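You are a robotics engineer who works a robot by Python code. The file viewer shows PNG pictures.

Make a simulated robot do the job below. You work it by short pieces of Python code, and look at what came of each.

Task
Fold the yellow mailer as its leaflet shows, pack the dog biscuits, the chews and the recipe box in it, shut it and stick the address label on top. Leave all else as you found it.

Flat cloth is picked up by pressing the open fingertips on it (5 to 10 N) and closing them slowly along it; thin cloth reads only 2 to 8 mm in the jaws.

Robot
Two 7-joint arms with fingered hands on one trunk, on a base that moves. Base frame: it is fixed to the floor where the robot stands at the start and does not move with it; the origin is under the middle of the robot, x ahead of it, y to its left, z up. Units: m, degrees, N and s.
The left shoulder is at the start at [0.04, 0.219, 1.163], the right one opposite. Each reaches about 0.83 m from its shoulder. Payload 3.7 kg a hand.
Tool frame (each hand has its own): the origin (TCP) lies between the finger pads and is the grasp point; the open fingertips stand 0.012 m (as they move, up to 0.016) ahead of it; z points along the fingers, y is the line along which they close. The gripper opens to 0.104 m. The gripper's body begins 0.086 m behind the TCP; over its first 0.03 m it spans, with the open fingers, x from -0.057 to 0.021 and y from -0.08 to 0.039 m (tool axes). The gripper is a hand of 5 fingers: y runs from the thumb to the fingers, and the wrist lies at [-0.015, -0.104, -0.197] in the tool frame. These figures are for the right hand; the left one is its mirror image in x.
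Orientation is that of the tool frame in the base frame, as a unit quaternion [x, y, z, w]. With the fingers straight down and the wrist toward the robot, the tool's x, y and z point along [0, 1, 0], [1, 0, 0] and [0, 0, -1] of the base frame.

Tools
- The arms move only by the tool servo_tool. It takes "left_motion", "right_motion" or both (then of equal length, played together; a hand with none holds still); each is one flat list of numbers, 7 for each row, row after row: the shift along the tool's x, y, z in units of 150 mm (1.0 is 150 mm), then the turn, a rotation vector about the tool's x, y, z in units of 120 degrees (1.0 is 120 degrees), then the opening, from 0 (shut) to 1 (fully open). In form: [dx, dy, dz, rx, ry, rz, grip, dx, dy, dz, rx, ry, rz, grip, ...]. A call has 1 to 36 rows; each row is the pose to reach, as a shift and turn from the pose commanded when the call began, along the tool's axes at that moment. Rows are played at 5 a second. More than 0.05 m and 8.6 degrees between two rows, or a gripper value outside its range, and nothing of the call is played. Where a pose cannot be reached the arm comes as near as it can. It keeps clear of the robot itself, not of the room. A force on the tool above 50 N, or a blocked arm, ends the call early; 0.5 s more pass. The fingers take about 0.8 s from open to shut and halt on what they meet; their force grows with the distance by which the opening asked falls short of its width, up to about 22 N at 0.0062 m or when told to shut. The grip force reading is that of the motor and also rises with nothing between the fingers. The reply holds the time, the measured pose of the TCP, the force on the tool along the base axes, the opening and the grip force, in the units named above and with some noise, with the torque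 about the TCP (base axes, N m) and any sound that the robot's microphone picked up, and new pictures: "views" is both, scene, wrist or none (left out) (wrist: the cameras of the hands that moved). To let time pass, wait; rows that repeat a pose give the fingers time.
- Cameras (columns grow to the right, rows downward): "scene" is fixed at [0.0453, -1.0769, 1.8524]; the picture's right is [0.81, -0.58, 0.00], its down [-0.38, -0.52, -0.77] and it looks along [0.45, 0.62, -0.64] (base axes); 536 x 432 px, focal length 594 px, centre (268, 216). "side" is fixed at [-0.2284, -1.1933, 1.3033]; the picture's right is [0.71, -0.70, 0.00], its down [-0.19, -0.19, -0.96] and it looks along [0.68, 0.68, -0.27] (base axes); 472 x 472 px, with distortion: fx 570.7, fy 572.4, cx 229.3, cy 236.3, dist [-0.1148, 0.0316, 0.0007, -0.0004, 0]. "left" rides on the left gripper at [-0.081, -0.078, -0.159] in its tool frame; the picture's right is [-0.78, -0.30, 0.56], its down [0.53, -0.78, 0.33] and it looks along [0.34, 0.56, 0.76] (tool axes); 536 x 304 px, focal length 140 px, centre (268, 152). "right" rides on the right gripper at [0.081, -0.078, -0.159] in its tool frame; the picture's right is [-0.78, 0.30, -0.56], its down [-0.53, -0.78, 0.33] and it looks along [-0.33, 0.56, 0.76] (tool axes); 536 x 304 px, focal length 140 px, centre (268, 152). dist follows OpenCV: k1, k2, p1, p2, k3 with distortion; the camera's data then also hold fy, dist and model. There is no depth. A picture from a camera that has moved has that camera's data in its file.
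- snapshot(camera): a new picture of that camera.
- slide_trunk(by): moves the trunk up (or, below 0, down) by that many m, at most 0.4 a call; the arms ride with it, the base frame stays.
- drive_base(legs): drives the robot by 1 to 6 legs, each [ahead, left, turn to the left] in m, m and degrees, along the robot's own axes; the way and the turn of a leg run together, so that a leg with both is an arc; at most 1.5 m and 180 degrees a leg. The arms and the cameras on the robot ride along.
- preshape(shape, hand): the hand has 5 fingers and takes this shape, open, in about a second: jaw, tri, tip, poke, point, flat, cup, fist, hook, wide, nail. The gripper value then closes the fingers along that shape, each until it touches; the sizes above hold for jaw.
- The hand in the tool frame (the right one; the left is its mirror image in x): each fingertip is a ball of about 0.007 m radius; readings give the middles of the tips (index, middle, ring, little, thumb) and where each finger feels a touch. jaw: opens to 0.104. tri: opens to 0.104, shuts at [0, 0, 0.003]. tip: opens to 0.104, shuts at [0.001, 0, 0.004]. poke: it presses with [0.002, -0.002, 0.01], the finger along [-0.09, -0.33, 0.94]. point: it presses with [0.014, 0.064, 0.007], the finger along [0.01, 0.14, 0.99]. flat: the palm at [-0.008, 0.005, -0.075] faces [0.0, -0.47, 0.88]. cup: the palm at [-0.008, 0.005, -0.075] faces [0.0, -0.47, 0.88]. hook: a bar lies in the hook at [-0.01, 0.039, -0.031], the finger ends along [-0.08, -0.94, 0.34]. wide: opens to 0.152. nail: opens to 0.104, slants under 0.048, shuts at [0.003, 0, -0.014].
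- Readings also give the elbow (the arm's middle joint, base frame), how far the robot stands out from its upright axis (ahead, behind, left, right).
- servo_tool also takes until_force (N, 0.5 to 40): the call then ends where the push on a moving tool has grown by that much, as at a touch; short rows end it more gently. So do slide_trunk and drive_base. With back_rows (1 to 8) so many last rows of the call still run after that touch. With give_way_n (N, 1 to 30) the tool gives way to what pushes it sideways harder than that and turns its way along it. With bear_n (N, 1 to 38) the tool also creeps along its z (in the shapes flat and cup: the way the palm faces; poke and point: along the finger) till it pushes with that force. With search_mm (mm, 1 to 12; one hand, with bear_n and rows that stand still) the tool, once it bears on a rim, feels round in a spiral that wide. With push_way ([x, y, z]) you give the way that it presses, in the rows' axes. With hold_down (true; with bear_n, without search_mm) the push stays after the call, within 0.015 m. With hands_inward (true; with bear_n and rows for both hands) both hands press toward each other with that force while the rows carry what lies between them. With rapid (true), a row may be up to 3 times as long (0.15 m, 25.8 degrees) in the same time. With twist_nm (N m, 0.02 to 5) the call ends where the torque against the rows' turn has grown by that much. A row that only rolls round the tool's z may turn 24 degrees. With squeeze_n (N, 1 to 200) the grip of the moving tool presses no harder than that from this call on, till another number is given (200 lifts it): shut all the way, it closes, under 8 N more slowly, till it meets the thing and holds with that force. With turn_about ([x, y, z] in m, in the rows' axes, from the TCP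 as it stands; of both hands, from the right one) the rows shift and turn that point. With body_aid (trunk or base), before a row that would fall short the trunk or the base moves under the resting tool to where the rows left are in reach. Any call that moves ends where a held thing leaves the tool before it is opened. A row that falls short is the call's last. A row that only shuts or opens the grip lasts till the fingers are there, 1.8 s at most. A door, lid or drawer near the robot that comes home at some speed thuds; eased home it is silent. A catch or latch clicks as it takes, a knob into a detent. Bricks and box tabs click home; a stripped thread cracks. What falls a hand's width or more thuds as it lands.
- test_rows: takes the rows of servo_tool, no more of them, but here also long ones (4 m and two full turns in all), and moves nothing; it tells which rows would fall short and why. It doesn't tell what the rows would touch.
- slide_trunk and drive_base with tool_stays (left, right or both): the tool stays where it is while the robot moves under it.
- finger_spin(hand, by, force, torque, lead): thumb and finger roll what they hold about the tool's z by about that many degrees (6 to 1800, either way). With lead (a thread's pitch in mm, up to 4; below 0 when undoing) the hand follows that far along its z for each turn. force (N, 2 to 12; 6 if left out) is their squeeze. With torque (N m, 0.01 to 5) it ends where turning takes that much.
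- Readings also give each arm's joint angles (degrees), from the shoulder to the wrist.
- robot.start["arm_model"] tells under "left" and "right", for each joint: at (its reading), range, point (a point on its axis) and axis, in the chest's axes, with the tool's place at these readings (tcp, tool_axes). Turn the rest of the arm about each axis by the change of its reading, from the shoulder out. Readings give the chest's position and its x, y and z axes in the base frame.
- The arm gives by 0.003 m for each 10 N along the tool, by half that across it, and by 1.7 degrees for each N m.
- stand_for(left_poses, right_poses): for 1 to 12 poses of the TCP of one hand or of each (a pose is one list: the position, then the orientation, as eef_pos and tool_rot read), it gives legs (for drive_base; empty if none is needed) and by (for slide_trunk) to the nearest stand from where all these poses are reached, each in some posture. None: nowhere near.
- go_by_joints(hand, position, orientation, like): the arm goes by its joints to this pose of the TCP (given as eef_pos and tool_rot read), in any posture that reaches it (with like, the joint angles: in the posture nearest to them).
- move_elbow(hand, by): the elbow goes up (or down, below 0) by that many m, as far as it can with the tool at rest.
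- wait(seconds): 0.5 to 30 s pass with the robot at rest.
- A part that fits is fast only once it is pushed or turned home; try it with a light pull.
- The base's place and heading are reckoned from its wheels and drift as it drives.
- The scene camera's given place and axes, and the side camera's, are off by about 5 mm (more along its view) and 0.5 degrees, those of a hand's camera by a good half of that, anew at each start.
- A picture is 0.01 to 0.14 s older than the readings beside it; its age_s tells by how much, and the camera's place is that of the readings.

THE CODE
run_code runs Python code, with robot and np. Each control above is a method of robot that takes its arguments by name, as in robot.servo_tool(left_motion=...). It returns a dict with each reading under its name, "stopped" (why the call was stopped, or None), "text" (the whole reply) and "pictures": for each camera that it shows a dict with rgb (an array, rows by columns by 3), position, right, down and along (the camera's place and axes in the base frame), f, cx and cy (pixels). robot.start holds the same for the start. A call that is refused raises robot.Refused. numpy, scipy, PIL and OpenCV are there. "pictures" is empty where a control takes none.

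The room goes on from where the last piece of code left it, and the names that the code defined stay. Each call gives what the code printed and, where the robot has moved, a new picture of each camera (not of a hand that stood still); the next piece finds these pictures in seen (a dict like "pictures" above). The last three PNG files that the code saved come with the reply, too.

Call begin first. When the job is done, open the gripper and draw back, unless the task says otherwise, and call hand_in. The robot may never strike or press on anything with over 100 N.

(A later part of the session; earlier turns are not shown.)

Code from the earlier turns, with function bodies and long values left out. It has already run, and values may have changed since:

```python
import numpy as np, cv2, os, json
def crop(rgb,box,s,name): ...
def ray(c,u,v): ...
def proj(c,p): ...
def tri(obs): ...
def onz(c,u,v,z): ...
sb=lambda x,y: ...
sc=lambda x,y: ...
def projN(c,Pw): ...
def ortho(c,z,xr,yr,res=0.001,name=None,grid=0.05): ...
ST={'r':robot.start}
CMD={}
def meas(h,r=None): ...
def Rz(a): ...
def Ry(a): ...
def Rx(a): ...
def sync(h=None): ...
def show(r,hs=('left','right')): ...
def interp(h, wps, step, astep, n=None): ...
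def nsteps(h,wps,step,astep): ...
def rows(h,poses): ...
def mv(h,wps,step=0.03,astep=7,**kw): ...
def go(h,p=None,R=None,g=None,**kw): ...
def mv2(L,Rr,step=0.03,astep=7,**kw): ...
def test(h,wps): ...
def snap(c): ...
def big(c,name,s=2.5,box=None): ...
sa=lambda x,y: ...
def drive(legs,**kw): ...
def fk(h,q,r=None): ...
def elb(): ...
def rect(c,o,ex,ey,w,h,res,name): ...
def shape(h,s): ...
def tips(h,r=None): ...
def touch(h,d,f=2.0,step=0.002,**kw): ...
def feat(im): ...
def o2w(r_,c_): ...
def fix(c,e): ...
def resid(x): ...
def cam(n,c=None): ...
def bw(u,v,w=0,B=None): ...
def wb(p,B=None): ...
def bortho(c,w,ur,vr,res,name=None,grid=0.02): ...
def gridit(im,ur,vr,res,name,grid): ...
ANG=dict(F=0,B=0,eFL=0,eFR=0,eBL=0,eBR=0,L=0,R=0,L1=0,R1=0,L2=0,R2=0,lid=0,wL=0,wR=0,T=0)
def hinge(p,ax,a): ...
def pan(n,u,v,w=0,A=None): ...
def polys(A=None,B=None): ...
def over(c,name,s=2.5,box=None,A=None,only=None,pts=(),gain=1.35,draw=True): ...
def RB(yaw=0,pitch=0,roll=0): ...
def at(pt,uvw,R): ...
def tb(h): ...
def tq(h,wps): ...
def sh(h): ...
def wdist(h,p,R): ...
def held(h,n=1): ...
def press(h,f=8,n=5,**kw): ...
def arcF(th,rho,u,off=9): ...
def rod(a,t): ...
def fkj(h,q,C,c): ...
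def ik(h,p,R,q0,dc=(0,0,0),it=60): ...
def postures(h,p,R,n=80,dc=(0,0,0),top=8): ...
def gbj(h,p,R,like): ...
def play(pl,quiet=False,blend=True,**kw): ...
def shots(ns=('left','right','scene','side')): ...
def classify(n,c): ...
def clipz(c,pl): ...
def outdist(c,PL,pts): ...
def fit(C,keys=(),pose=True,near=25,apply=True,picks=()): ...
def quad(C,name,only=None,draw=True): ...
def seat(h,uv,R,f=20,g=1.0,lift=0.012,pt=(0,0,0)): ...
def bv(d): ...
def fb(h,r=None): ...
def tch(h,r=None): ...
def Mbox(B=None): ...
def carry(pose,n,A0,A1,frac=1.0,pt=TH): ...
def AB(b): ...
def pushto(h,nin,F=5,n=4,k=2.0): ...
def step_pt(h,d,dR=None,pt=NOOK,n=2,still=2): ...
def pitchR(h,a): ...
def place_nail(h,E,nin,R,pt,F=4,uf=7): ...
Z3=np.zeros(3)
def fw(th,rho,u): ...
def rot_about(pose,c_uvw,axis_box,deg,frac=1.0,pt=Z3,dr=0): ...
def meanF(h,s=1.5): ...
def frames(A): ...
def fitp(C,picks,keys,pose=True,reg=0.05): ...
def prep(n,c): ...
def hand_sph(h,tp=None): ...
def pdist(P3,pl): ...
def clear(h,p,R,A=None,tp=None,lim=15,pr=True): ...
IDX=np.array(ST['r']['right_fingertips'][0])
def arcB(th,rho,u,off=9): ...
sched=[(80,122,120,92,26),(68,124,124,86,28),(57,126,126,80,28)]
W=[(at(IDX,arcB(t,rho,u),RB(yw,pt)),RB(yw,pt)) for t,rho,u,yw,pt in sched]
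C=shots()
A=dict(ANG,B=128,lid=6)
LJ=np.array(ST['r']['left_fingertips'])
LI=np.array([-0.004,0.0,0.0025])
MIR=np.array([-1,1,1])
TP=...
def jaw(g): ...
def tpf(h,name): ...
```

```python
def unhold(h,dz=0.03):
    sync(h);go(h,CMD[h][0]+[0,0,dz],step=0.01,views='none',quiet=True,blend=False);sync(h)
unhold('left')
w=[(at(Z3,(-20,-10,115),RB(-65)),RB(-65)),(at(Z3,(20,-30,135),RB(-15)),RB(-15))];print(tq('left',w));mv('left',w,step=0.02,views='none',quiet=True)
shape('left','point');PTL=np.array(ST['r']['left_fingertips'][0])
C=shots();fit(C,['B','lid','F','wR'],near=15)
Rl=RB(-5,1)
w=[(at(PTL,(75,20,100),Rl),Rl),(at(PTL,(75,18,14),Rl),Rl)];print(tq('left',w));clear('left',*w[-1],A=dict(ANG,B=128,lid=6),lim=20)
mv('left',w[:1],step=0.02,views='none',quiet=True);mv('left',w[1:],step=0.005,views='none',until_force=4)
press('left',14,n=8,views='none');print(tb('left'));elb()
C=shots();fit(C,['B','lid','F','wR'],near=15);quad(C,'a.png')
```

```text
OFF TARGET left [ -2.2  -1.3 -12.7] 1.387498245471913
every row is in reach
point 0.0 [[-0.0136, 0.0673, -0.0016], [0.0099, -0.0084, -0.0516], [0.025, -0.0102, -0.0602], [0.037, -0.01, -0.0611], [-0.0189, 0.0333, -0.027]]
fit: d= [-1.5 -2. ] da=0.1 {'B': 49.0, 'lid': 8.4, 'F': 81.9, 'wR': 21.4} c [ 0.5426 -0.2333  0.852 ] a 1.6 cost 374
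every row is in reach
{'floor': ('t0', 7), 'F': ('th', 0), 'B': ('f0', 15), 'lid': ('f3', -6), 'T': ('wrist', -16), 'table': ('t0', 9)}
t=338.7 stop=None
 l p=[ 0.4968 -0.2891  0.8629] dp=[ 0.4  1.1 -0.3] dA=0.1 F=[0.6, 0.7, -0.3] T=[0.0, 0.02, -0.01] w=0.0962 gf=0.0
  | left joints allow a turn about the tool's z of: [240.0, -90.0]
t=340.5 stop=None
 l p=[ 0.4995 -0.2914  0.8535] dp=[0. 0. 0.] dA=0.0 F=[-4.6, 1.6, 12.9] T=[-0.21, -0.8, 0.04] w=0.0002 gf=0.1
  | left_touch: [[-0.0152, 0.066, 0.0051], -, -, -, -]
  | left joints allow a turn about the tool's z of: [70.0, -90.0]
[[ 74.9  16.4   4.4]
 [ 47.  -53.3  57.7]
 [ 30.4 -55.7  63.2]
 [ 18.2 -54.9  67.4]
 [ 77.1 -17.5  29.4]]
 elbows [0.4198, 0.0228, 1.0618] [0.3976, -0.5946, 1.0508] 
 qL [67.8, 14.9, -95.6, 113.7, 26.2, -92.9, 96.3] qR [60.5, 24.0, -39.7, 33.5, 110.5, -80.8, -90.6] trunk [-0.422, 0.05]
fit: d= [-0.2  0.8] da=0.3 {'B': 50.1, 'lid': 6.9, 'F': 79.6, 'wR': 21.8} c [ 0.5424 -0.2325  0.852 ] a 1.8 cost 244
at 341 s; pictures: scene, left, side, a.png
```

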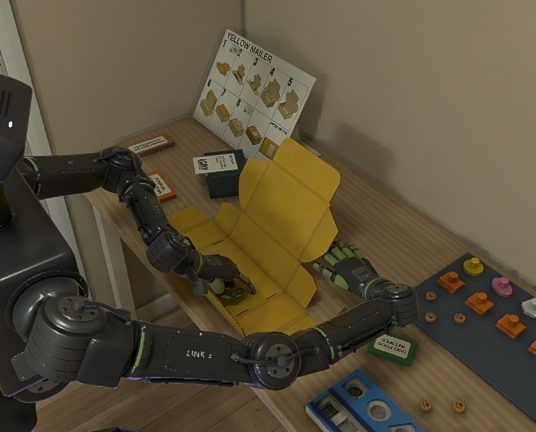

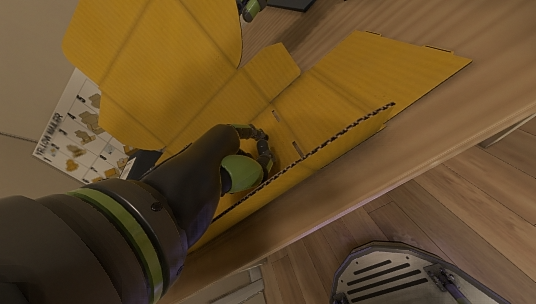

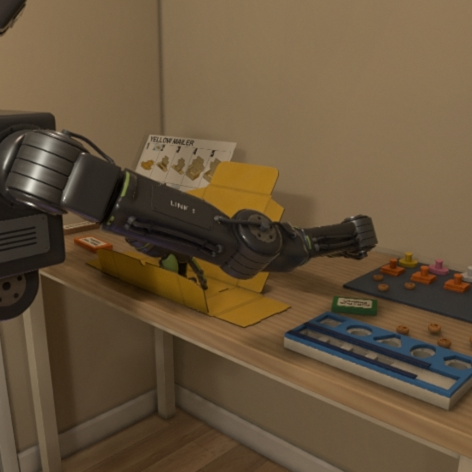

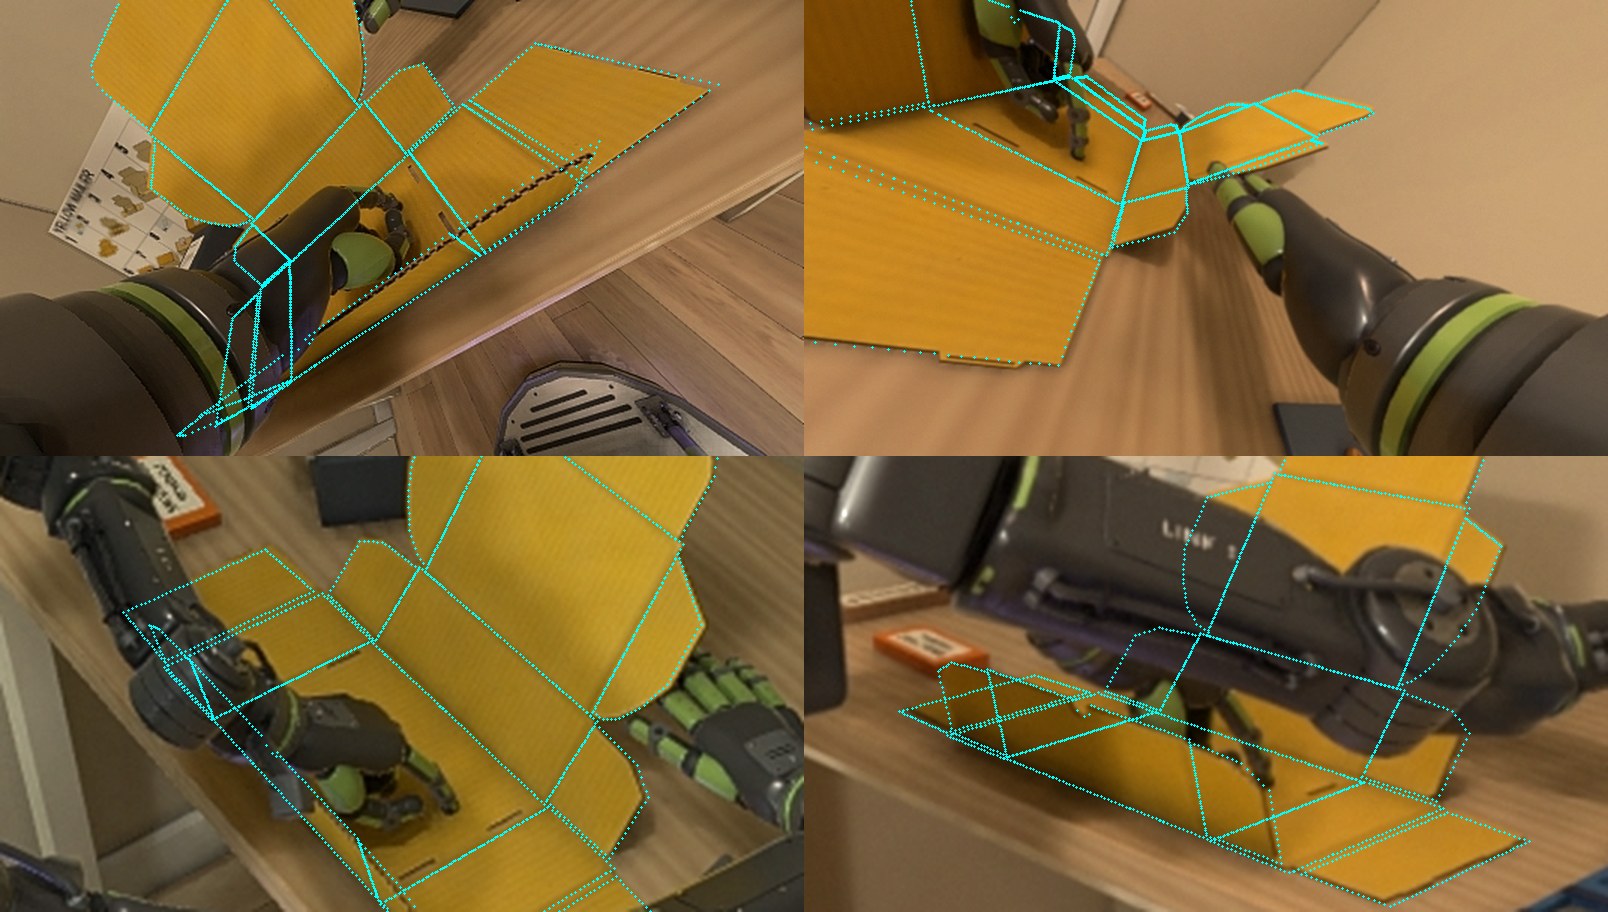

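```python
sched=[(57,126,124,80,28),(68,124,122,87,28),(80,120,120,92,26),(92,116,119,95,24),(102,114,119,96,22),(112,112,119,96,20)]
W=[(at(IDX,arcB(t,rho,u),RB(yw,pt)),RB(yw,pt)) for t,rho,u,yw,pt in sched]
t_=tq('right',W);print(t_)
if 'every' in t_:
    r=mv('right',W,step=0.006,astep=3,views='none',until_force=8);print(fb('right'),tb('right')[[0,4]]);show(r,['left']);elb()
    ANG.update(B=110,lid=8,wR=20)
    C=shots();fit(C,['B','lid','F','wR'],near=20);quad(C,'a.png');clear('left',*meas('left'),lim=30)
```

```text
every row is in reach
t=345.1 stop=None
 r p=[ 0.6126 -0.4317  0.9053] dp=[ 1.1 -2.3 -0.6] dA=0.6 F=[4.0, -2.2, -3.7] T=[0.13, 0.02, -0.19] w=0.0003 gf=0.2
  | left_touch: [[-0.0148, 0.065, 0.0041], -, -, -, -]
  | right_touch: [[0.0165, 0.0992, -0.0235], -, -, -, [0.0384, 0.0603, -0.0487]]
  | right joints allow a turn about the tool's z of: [240.0, -90.0]
[ 2.3  3.9 -3.7] [[121.   45.5 111.9]
 [168.9  20.9 115.7]]
t=345.1 stop=None
 l p=[ 0.4999 -0.2915  0.8537] dp=[ 0.4 -0.1  0.2] dA=0.2 F=[-3.7, 2.1, 14.0] T=[-0.28, -0.89, 0.06] w=0.0002 gf=0.0
  | left_touch: [[-0.0148, 0.065, 0.0041], -, -, -, -]
  | right_touch: [[0.0165, 0.0992, -0.0235], -, -, -, [0.0384, 0.0603, -0.0487]]
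  | right joints allow a turn about the tool's z of: [240.0, -90.0]
 elbows [0.4181, 0.0269, 1.063] [0.3599, -0.6455, 1.036] 
 qL [67.6, 15.1, -95.8, 113.7, 25.7, -92.8, 96.5] qR [54.1, 34.1, -42.5, 61.5, 109.6, -88.4, -82.1] trunk [-0.422, 0.05]
fit: d= [5.3 0.6] da=-0.6 {'B': 109.4, 'lid': 2.0, 'F': 77.9, 'wR': 10.4} c [ 0.5477 -0.2319  0.852 ] a 1.2 cost 236
{'floor': ('t0', -2), 'F': ('th', -9), 'table': ('t0', 0)}
at 345 s; pictures: scene, right, side, a.png
```

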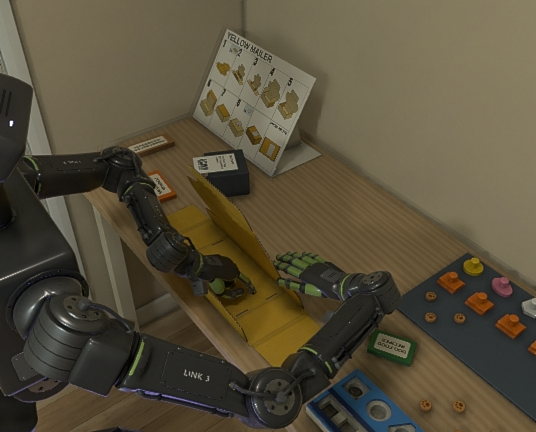

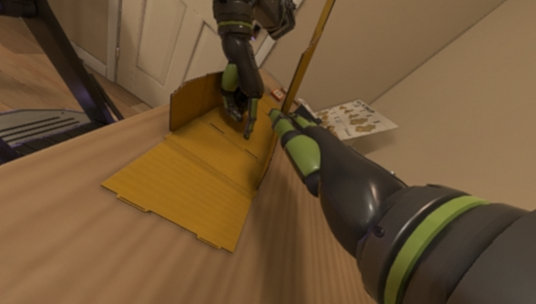

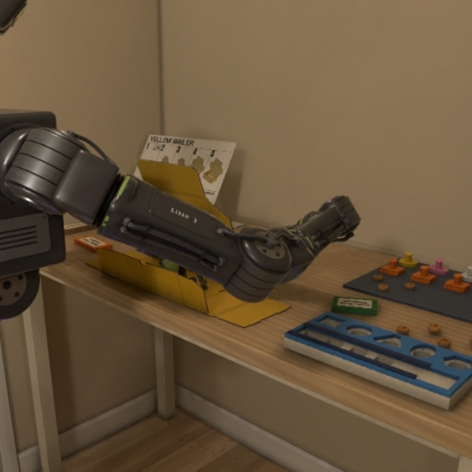

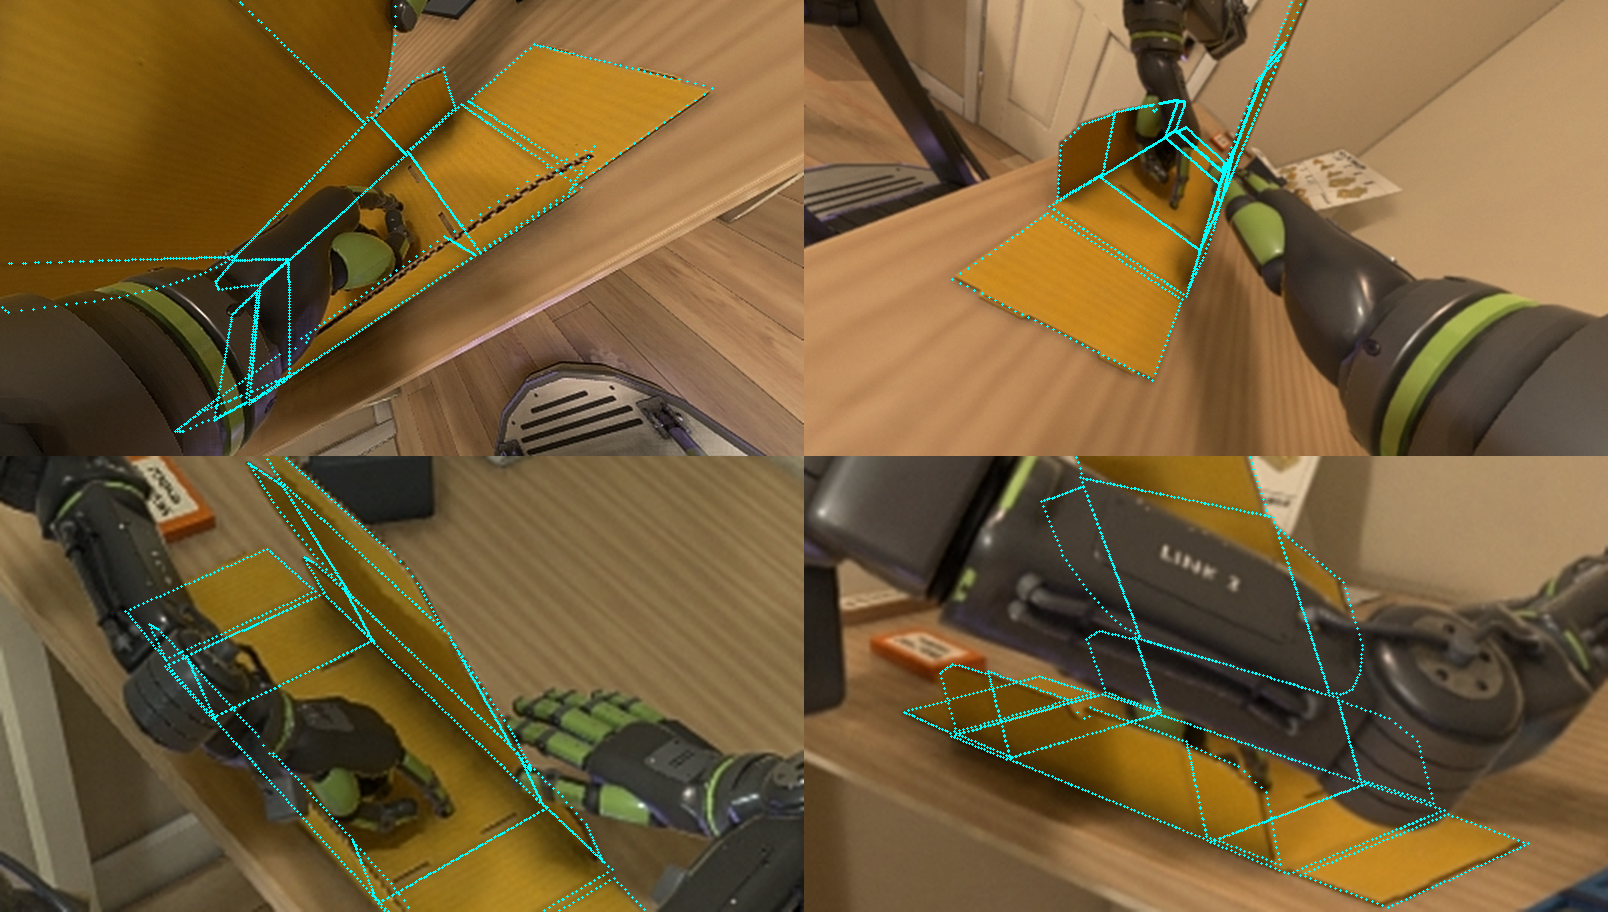

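```python
sched=[(120,110,121,96,20),(128,109,122,96,20)]
W=[(at(IDX,arcB(t,rho,u),RB(yw,pt)),RB(yw,pt)) for t,rho,u,yw,pt in sched]
t_=tq('right',W);print(t_)
r=mv('right',W,step=0.004,astep=3,views='none',until_force=6);print(fb('right'),tb('right')[[0,4]]);show(r,['left'])
r=robot.wait(seconds=2);ST['r']=r;print(fb('right'))
ANG.update(B=126,lid=3,wR=12)
C=shots();fit(C,['B','lid','F','wR'],near=20);quad(C,'b.png');clear('left',*meas('left'),lim=30)
sched=[(115,111,123,96,20),(100,114,125,95,22),(85,118,128,92,24),(78,118,132,90,25)]
W=[(at(IDX,arcB(t,rho,u),RB(yw,pt)),RB(yw,pt)) for t,rho,u,yw,pt in sched]
r=mv('right',W,step=0.008,astep=3,views='none');r=robot.wait(seconds=2);ST['r']=r
ANG.update(B=95,lid=3,wR=12)
C=shots();fit(C,['B','lid','F','wR'],near=20);quad(C,'a.png')
```

```text
every row is in reach
t=347.2 stop=None
 r p=[ 0.5885 -0.4338  0.8907] dp=[ 0.1 -0.6  0.6] dA=0.6 F=[3.0, 0.4, 1.4] T=[0.17, 0.09, -0.19] w=0.0960 gf=0.1
  | left_touch: [[-0.0161, 0.0675, 0.004], -, -, -, -]
  | right_touch: [[0.0164, 0.0956, -0.0234], -, -, -, [0.0366, 0.0607, -0.0507]]
  | right joints allow a turn about the tool's z of: [230.0, -100.0]
[-0.3  3.   1.4] [[121.8  15.4  96.6]
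 [171.   -7.  102.6]]
t=347.2 stop=None
 l p=[ 0.5005 -0.2907  0.8541] dp=[1.  0.7 0.6] dA=0.1 F=[-3.5, 2.2, 13.2] T=[-0.27, -0.81, 0.0] w=0.0960 gf=0.1
  | left_touch: [[-0.0161, 0.0675, 0.004], -, -, -, -]
  | right_touch: [[0.0164, 0.0956, -0.0234], -, -, -, [0.0366, 0.0607, -0.0507]]
  | right joints allow a turn about the tool's z of: [230.0, -100.0]
[-1.4  0.8  2.3]
fit: d= [-2.2 -2.2] da=0.6 {'B': 126.6, 'lid': 0.1, 'F': 79.7, 'wR': 13.2} c [ 0.5455 -0.2341  0.852 ] a 1.8 cost 372
{'floor': ('t0', -1), 'F': ('th', -9), 'B': ('f0', 20), 'lid': ('f3', 10), 'T': ('wrist', 25), 'table': ('t0', 1)}
t=352.5 stop=None
 r p=[ 0.6733 -0.4396  0.9058] dp=[-0.  -0.8  0.5] dA=0.3 F=[0.1, 0.4, -0.1] T=[0.01, -0.03, 0.0] w=0.0000 gf=0.1
  | left_touch: [[-0.0148, 0.0657, 0.0049], -, -, -, -]
  | right joints allow a turn about the tool's z of: [220.0, -10.0]
fit: d= [1.1 2.5] da=-0.8 {'B': 93.0, 'lid': -0.1, 'F': 78.9, 'wR': 11.8} c [ 0.5466 -0.2316  0.852 ] a 1.0 cost 263
at 354 s; pictures: scene, right, side, b.png, a.png
```

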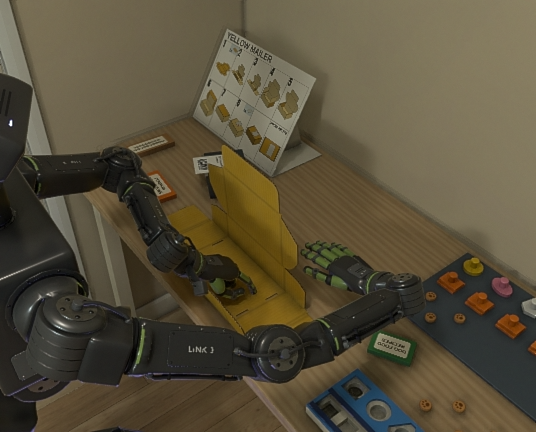

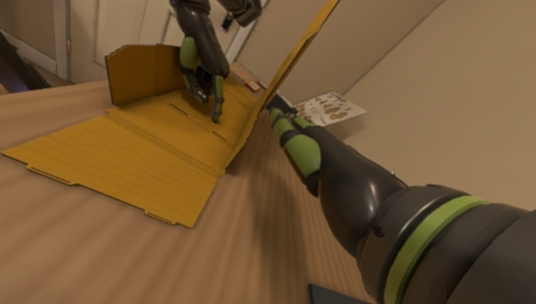

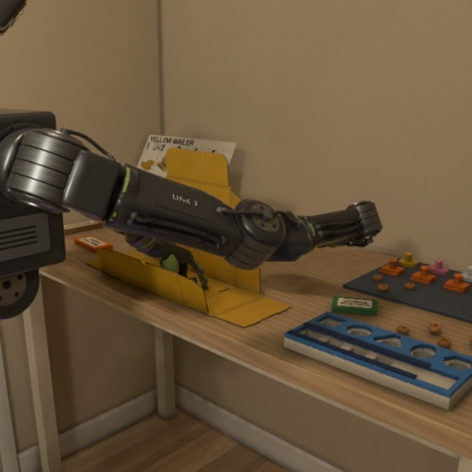

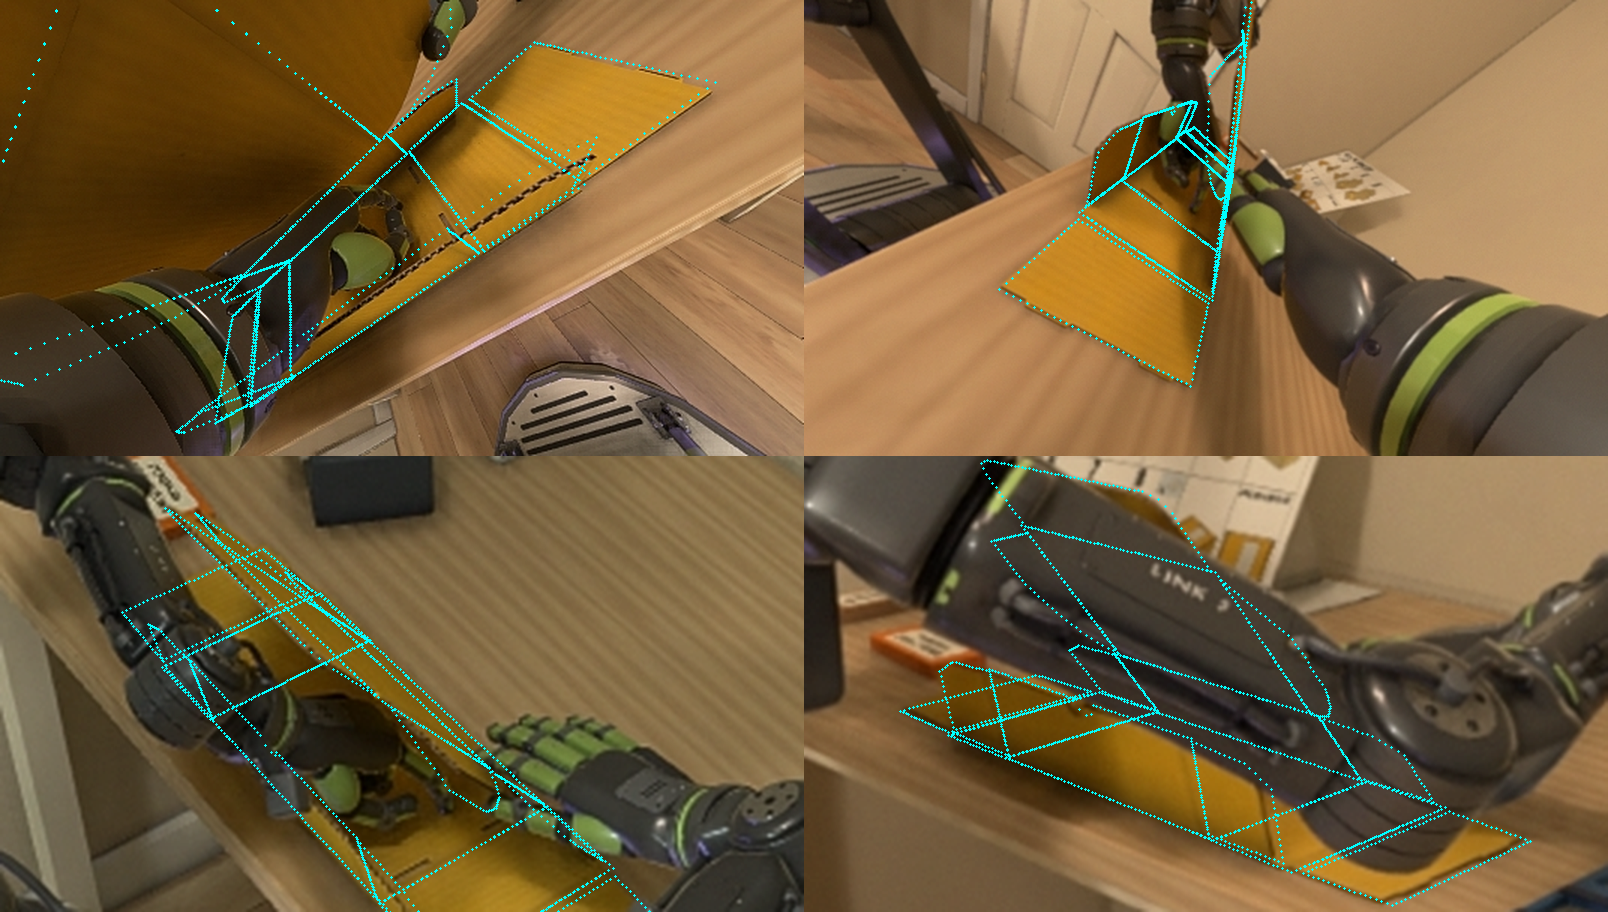

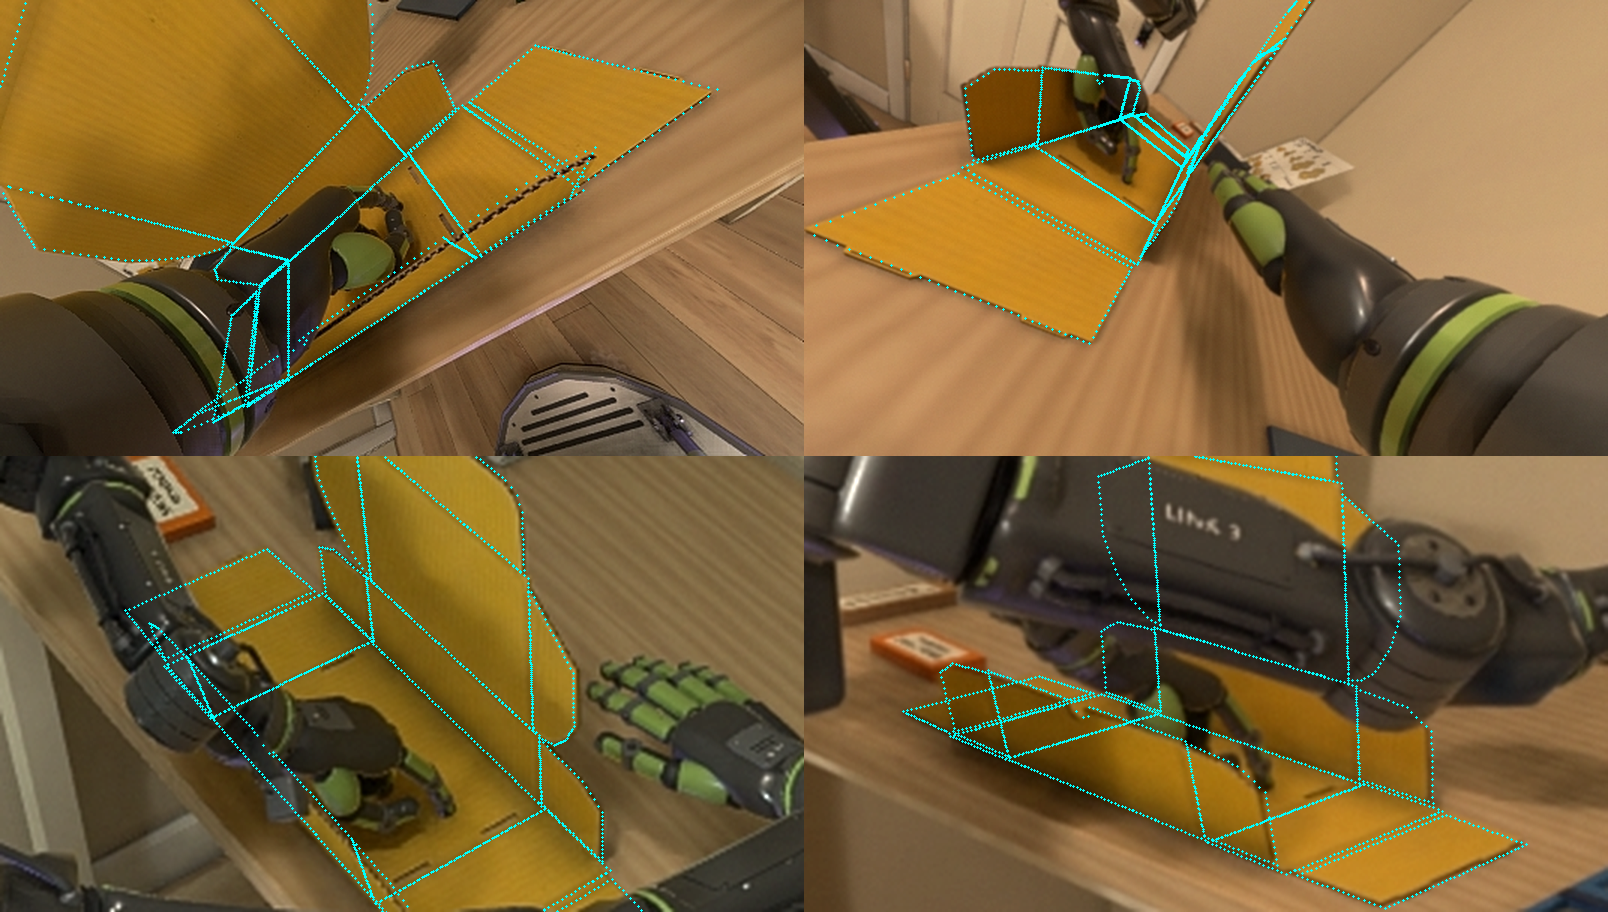

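```python
R=RB(80,20);w=[(at(IDX,(230,110,125),RB(88,22)),RB(88,22)),(at(IDX,(240,10,170),R),R),(at(IDX,(200,-20,190),RB(60,10)),RB(60,10))];print(tq('right',w));mv('right',w,step=0.02,views='none',quiet=True)
shape('right','point');PTR=np.array(ST['r']['right_fingertips'][0])
unhold('left',0.04)
w=[(at(PTL,(60,10,110),RB(-5)),RB(-5)),(at(Z3,(-50,-40,140),RB(-50)),RB(-50))];print(tq('left',w));mv('left',w,step=0.02,views='none',quiet=True)
shape('left','jaw')
C=shots();fit(C,['B','lid','F','wR'],near=15);quad(C,'a.png')
def arcE(name,ang,rho,wz,off=9):
    s=1 if name[2]=='R' else -1;sv=-1 if name[1]=='F' else 1;t=np.radians(ang)
    return (s*(115+rho*np.cos(t)+off*np.sin(t)),sv*(77-rho*np.sin(t)+off*np.cos(t)),wz)
A0=dict(ANG,F=90,B=90)
for nm,sch in(('eFR',[(-8,45,0),(30,55,0),(60,70,0),(90,85,0),(122,95,0)]),('eBR',[(-8,95,15),(30,90,15),(60,80,15),(90,70,12),(122,60,10)])):
    W=[]
    for a,yw,pt in sch:
        R=RB(yw,pt);W.append((at(PTR,arcE(nm,a,55,42),R),R));print(nm,a,round(wdist('right',*W[-1]),2),end=' ');clear('right',*W[-1],A=dict(A0,**{nm:max(a,0)}),lim=12)
    print(tq('right',W))
```

```text
every row is in reach
point 0.0 [[0.0134, 0.0647, -0.0009], [-0.0098, -0.007, -0.0552], [-0.0248, -0.0106, -0.0575], [-0.0381, -0.0106, -0.0601], [0.019, 0.0328, -0.0274]]
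OFF TARGET left [ 0.   0.1 -8.5] 2.2067653512221215
every row is in reach
jaw 0.0942 [[-0.0068, 0.0578, 0.0025], [0.0118, 0.0505, 0.0055], [0.0287, 0.0536, 0.0004], [0.044, 0.0447, -0.0127], [-0.0022, -0.0528, 0.0025]]
fit: d= [-0.8  1.3] da=-0.5 {'B': 92.5, 'lid': -0.2, 'F': 76.5, 'wR': 7.8} c [ 0.5458 -0.2302  0.852 ] a 0.5 cost 311
eFR -8 0.25 {'eFR': ('f0', 11)}
eFR 30 0.31 {'eFR': ('t0', 5)}
eFR 60 0.37 {'eFR': ('t0', 4)}
eFR 90 0.42 {'eFR': ('t0', 4)}
eFR 122 0.44 {'eFR': ('t0', 3)}
every row is in reach
eBR -8 0.59 {'eBR': ('t0', 8)}
eBR 30 0.54 {'eBR': ('t0', 2)}
eBR 60 0.48 {'eBR': ('t0', 3)}
eBR 90 0.43 {'eBR': ('t0', 4)}
eBR 122 0.39 {'eBR': ('t0', 4), 'wR': ('f3', 6)}
every row is in reach
at 365 s; pictures: scene, right, left, side, a.png
```

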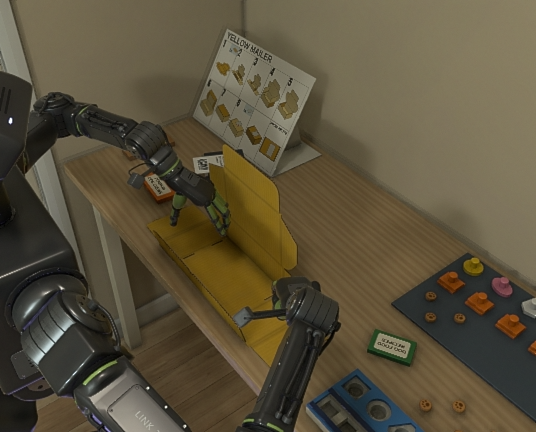

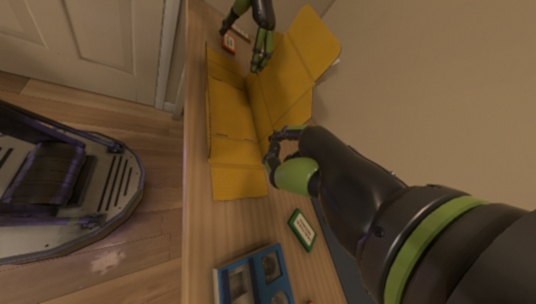

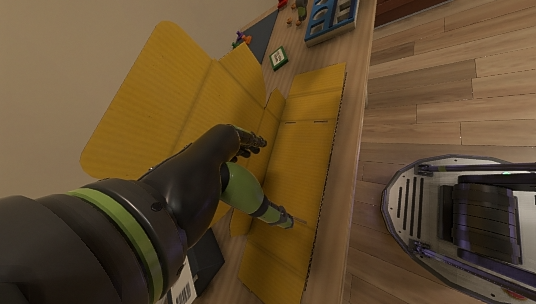

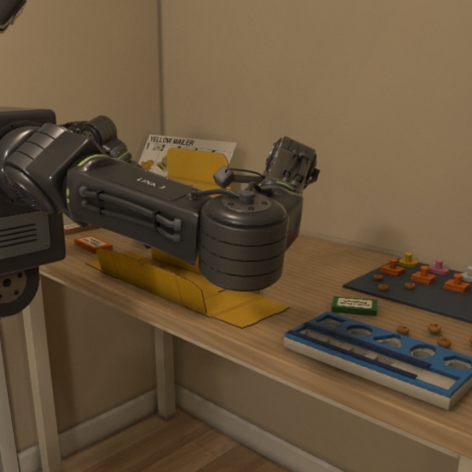

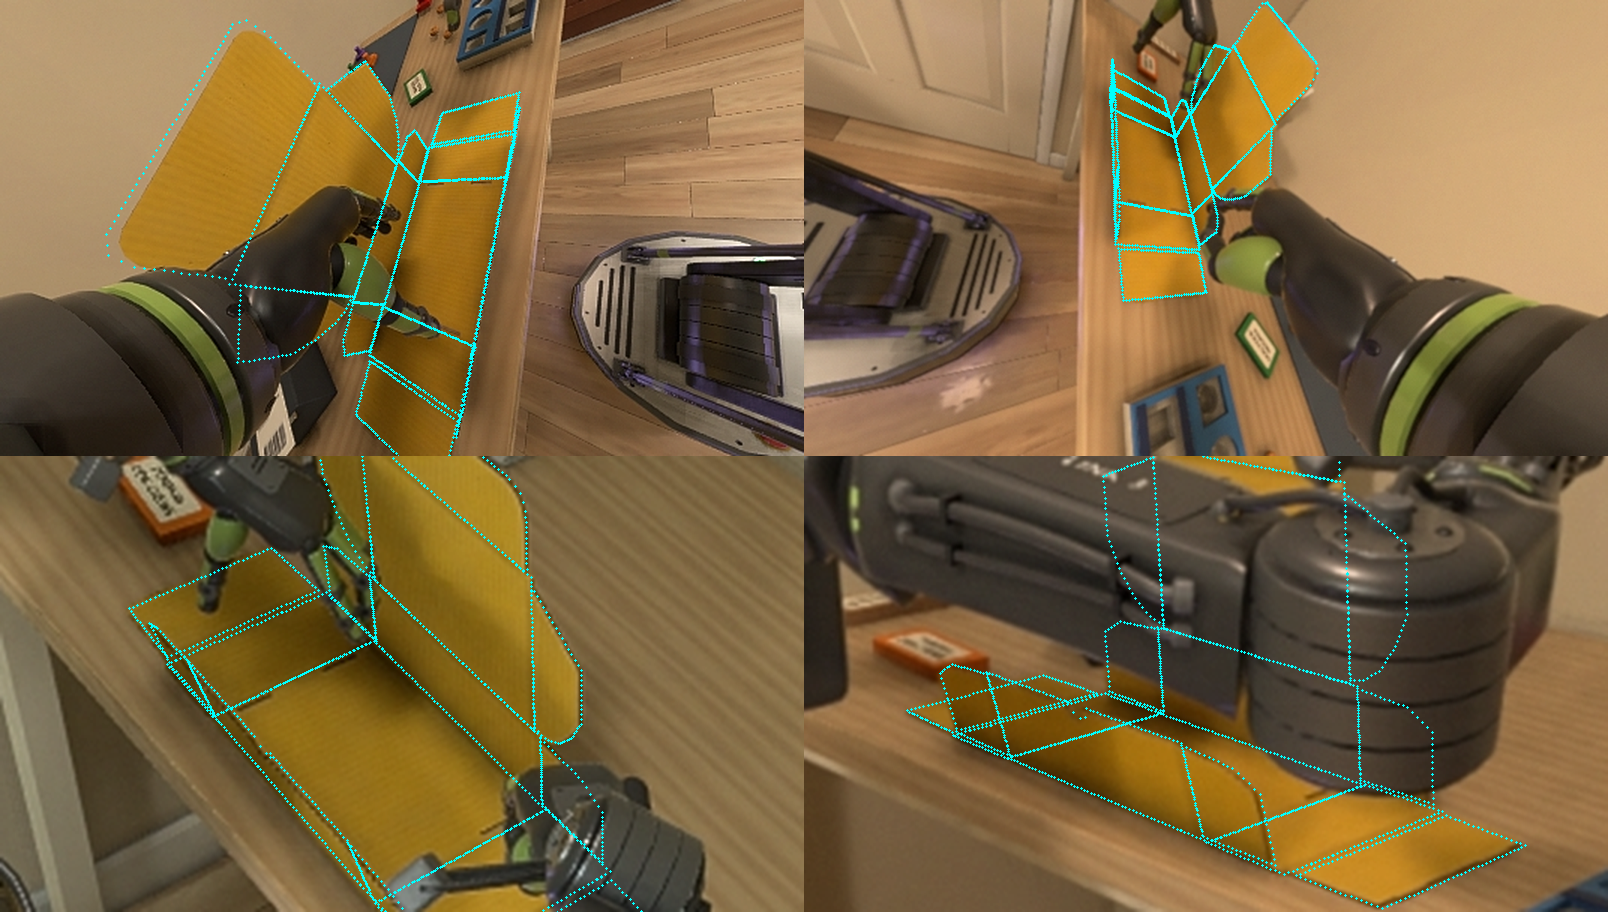

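```python
PTR=TP['point'][0].copy()
Rl=RB(-82,1)
print('hold',end=' ');clear('left',at(Z3,(-38,-2,10),Rl),Rl,A=dict(ANG,F=124),tp=tpf('left',1.0),lim=15)
w=[(at(Z3,(-45,-5,125),Rl),Rl,1.0),(at(Z3,(-38,-2,30),Rl),Rl)];print(tq('left',w));mv('left',w,step=0.02,views='none',quiet=True)
seat('left',(-38,-2),Rl,f=20,lift=0)
R=RB(55,5)
W=[(at(PTR,(100,-125,120),R),R),(at(PTR,arcF(65,62,70),R),R)]+[(at(PTR,arcF(t,61,70),R),R) for t in(80,95,110,123)]
print(tq('right',W),[round(wdist('right',*x),2) for x in W])
for t,x in zip((77,77,80,95,110,123),W):clear('right',*x,A=dict(ANG,F=t),lim=10)
```

```text
hold {'floor': ('t4', 0), 'F': ('th', 5), 'B': ('f3', 13), 'lid': ('f3', 13), 'table': ('t4', 2)}
every row is in reach
t=370.0 stop=None
 l p=[ 0.5435 -0.1944  0.8623] dp=[0. 0. 0.] dA=0.0 F=[-1.8, 2.8, 20.1] T=[-0.29, -0.13, -0.07] w=0.1031 gf=0.1
  | left_touch: [-, [0.0089, 0.061, 0.0107], -, -, [-0.0003, -0.0609, 0.0074]]
  | left joints allow a turn about the tool's z of: [150.0, -180.0]
[[ 22.1   0.1   9.9]
 [ 19.7  16.9   8.9]
 [ 18.5  32.6  12.3]
 [ 13.8  47.7  31.5]
 [-94.9 -10.2   6.9]]
right hand would fall short: row 1, 2 (row 1: joint 4 at its end (1 is at the shoulder); short by 0.022 m and 1.0 degrees; another posture of the arm reaches the last pose; with body_aid the robot looks for a place from which the rows are in reach) [np.float64(0.21), np.float64(0.24), np.float64(0.26), np.float64(0.27), np.float64(0.29), np.float64(0.3)]
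{}
{}
{'F': ('f0', 3)}
{'F': ('t0', 5)}
{'F': ('t0', 5)}
{'F': ('t0', 4)}
at 370 s; pictures: scene, left, side
```

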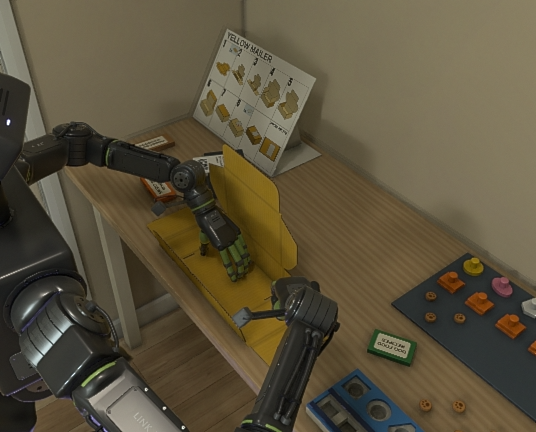

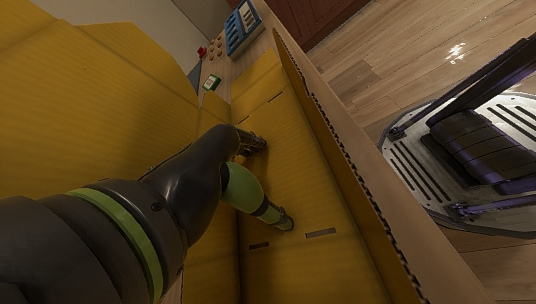

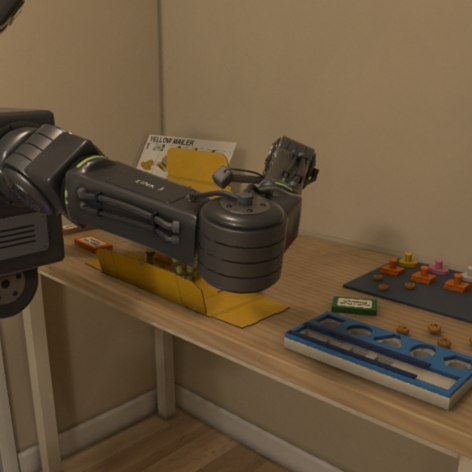

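```python
def run(h,W,**kw):
    t_=tq(h,W)
    if 'every' not in t_: print('NOT RUN',t_);raise RuntimeError('reach')
    kw.setdefault('views','none');return mv(h,W,**kw)
R=RB(68,3)
W=[(at(PTR,(90,-114,105),R),R),(at(PTR,arcF(67,62,75),R),R)]
clear('right',*W[1],lim=10);run('right',W,step=0.02,quiet=True)
W=[(at(PTR,arcF(t,61,75),R),R) for t in(80,95,110,118,125)]
r=run('right',W,step=0.006,until_force=9);print(fb('right'))
robot.wait(seconds=2)
ANG.update(F=123);C=shots();fit(C,['B','F'],near=15)
W=[(at(PTR,arcF(t,61,75),R),R) for t in(110,95,75)];run('right',W,step=0.01,quiet=True);robot.wait(seconds=2)
ANG.update(F=92);C=shots();fit(C,['B','F'],near=15);quad(C,'a.png')
```

```text
{'F': ('f0', 10)}
t=376.4 stop=None
 r p=[ 0.4829 -0.375   0.9027] dp=[-2.4 -0.9  1.1] dA=0.5 F=[-4.7, 0.0, 1.2] T=[0.07, -0.02, 0.28] w=0.0000 gf=0.1
  | left_touch: [-, [0.0084, 0.0629, 0.0105], -, -, [-0.0019, -0.0627, 0.0063]]
  | right_touch: [[0.0107, 0.0688, 0.005], -, -, -, -]
  | right joints allow a turn about the tool's z of: [90.0, -180.0]
[-0.  -4.7  1.2]
fit: d= [-0.5 -1.2] da=0.1 {'B': 92.3, 'F': 118.8} c [ 0.5452 -0.2315  0.852 ] a 0.6 cost 166
fit: d= [-0.3  1.3] da=-0.2 {'B': 92.0, 'F': 95.0} c [ 0.5449 -0.2301  0.852 ] a 0.4 cost 189
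at 385 s; pictures: scene, right, left, side, a.png
```

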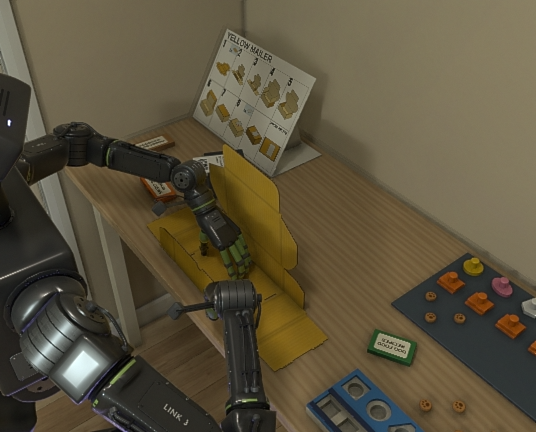

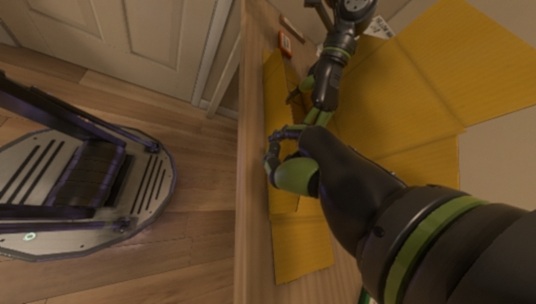

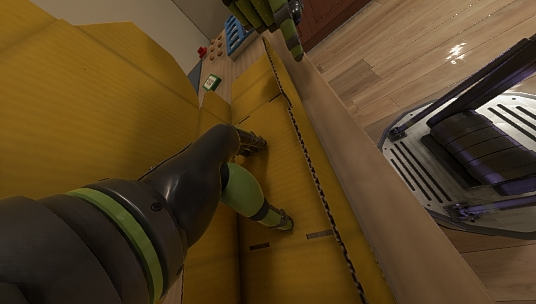

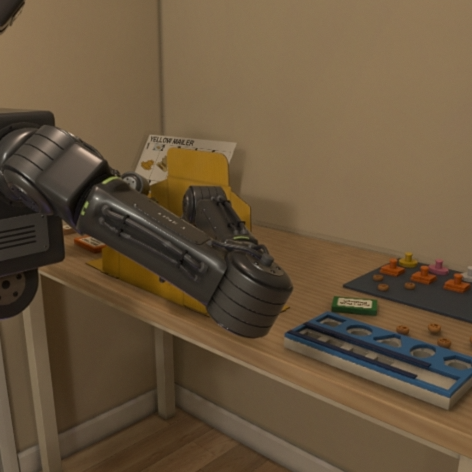

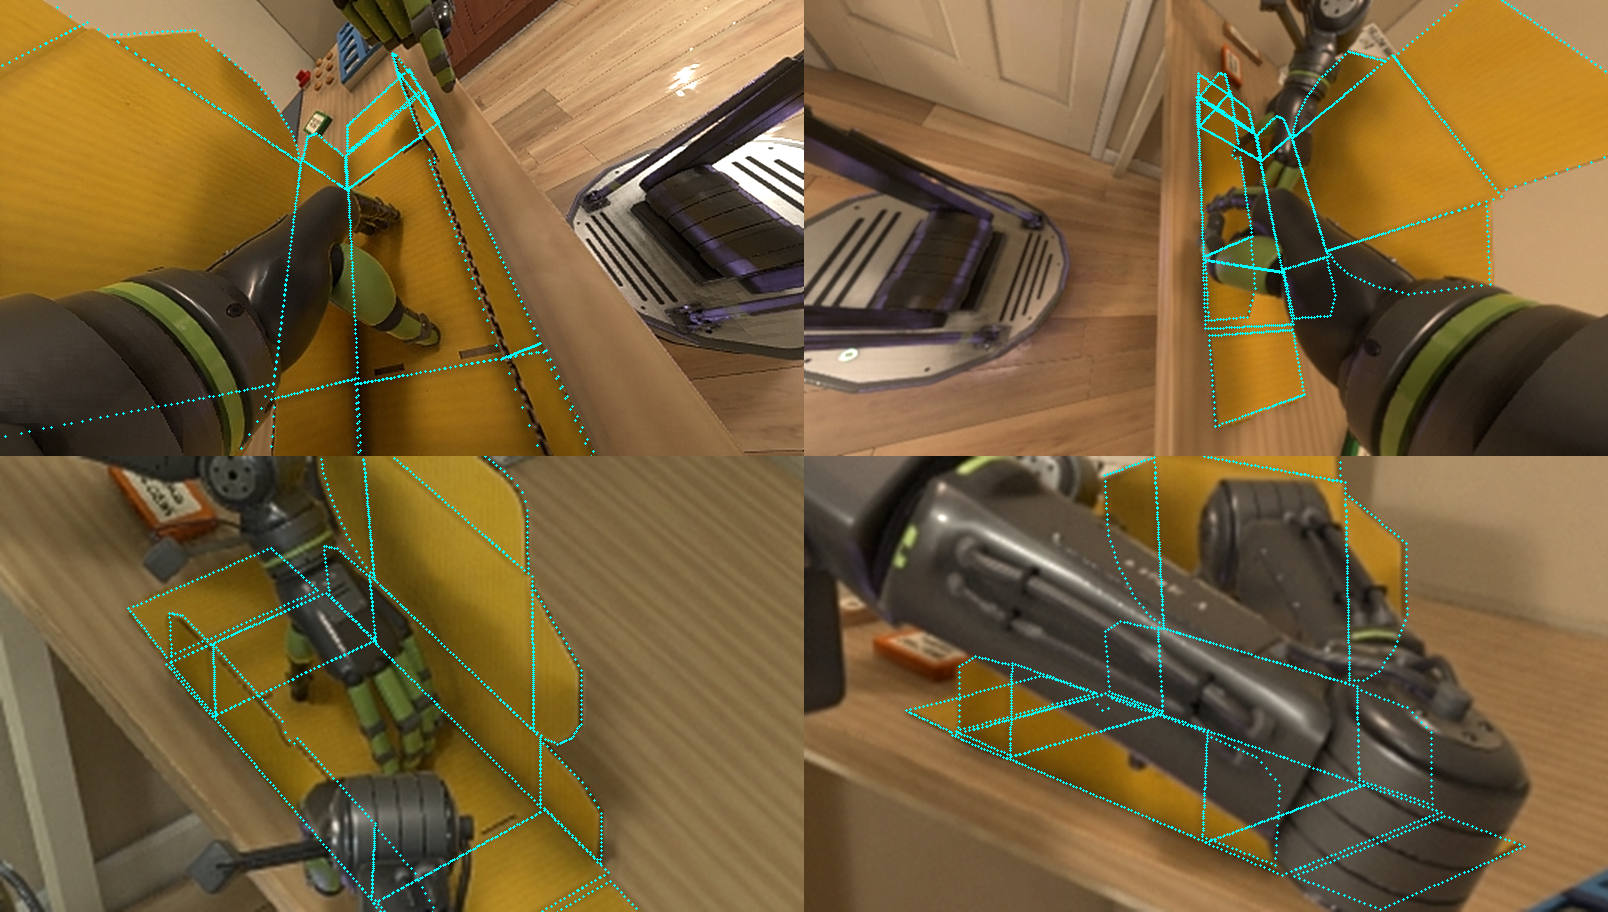

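```python
elb()
def earW(h,nm,sch,rho=55,wz=40):
    pt_=PTR if h=='right' else PTR*MIR;sg=1 if h=='right' else -1
    return [(at(pt_,arcE(nm,a,rho,wz),RB(sg*yw,pt)),RB(sg*yw,pt)) for a,yw,pt in sch]
schF=[(-10,50,0),(10,52,0),(30,57,0),(50,65,0),(70,75,0),(90,85,0),(105,90,0),(122,95,0)]
W=earW('right','eFR',schF)
run('right',[(at(PTR,(100,-112,70),RB(62,0)),RB(62,0)),(at(PTR,(165,-105,55),RB(52,0)),RB(52,0)),W[0]],step=0.015,quiet=True);elb()
r=run('right',W[1:6],step=0.005,astep=3,until_force=7);print(fb('right'));elb()
ANG.update(eFR=88);C=shots();fit(C,['B','F','eFR'],near=15);quad(C,'a.png')
```

```text
elbows [0.3669, 0.1488, 1.0819] [0.2571, -0.7355, 1.045] 
 qL [65.7, 40.2, -80.6, 97.6, 90.5, -51.2, -33.0] qR [37.4, 56.9, -49.6, 131.5, 70.6, -61.9, -6.8] trunk [-0.422, 0.05]
 elbows [0.3669, 0.1488, 1.0819] [0.1884, -0.7832, 1.112] 
 qL [65.7, 40.2, -80.6, 97.6, 90.5, -51.3, -33.1] qR [26.6, 76.0, -45.3, 137.3, 63.8, -50.8, 7.5] trunk [-0.422, 0.05]
t=396.0 stop=None
 r p=[ 0.533  -0.4228  0.8904] dp=[0.7 0.6 0.4] dA=0.0 F=[0.1, -0.9, -0.5] T=[0.0, -0.04, 0.0] w=0.0001 gf=0.2
  | left_touch: [-, [0.0079, 0.0612, 0.0119], -, -, [-0.0022, -0.065, 0.0071]]
  | right_touch: [[0.0102, 0.0696, 0.0032], -, -, -, -]
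  | right joints allow a turn about the tool's z of: [120.0, -150.0]
[ 0.9  0.1 -0.5]
 elbows [0.3669, 0.1488, 1.0819] [0.3061, -0.7025, 1.0462] 
 qL [65.8, 40.2, -80.6, 97.6, 90.6, -51.4, -33.1] qR [47.6, 48.0, -49.6, 100.6, 90.7, -73.9, -46.3] trunk [-0.422, 0.05]
fit: d= [ 0.9 -2.8] da=0.5 {'B': 92.2, 'F': 92.6, 'eFR': 118.7} c [ 0.5458 -0.2329  0.852 ] a 0.9 cost 212
at 397 s; pictures: scene, right, side, a.png
```

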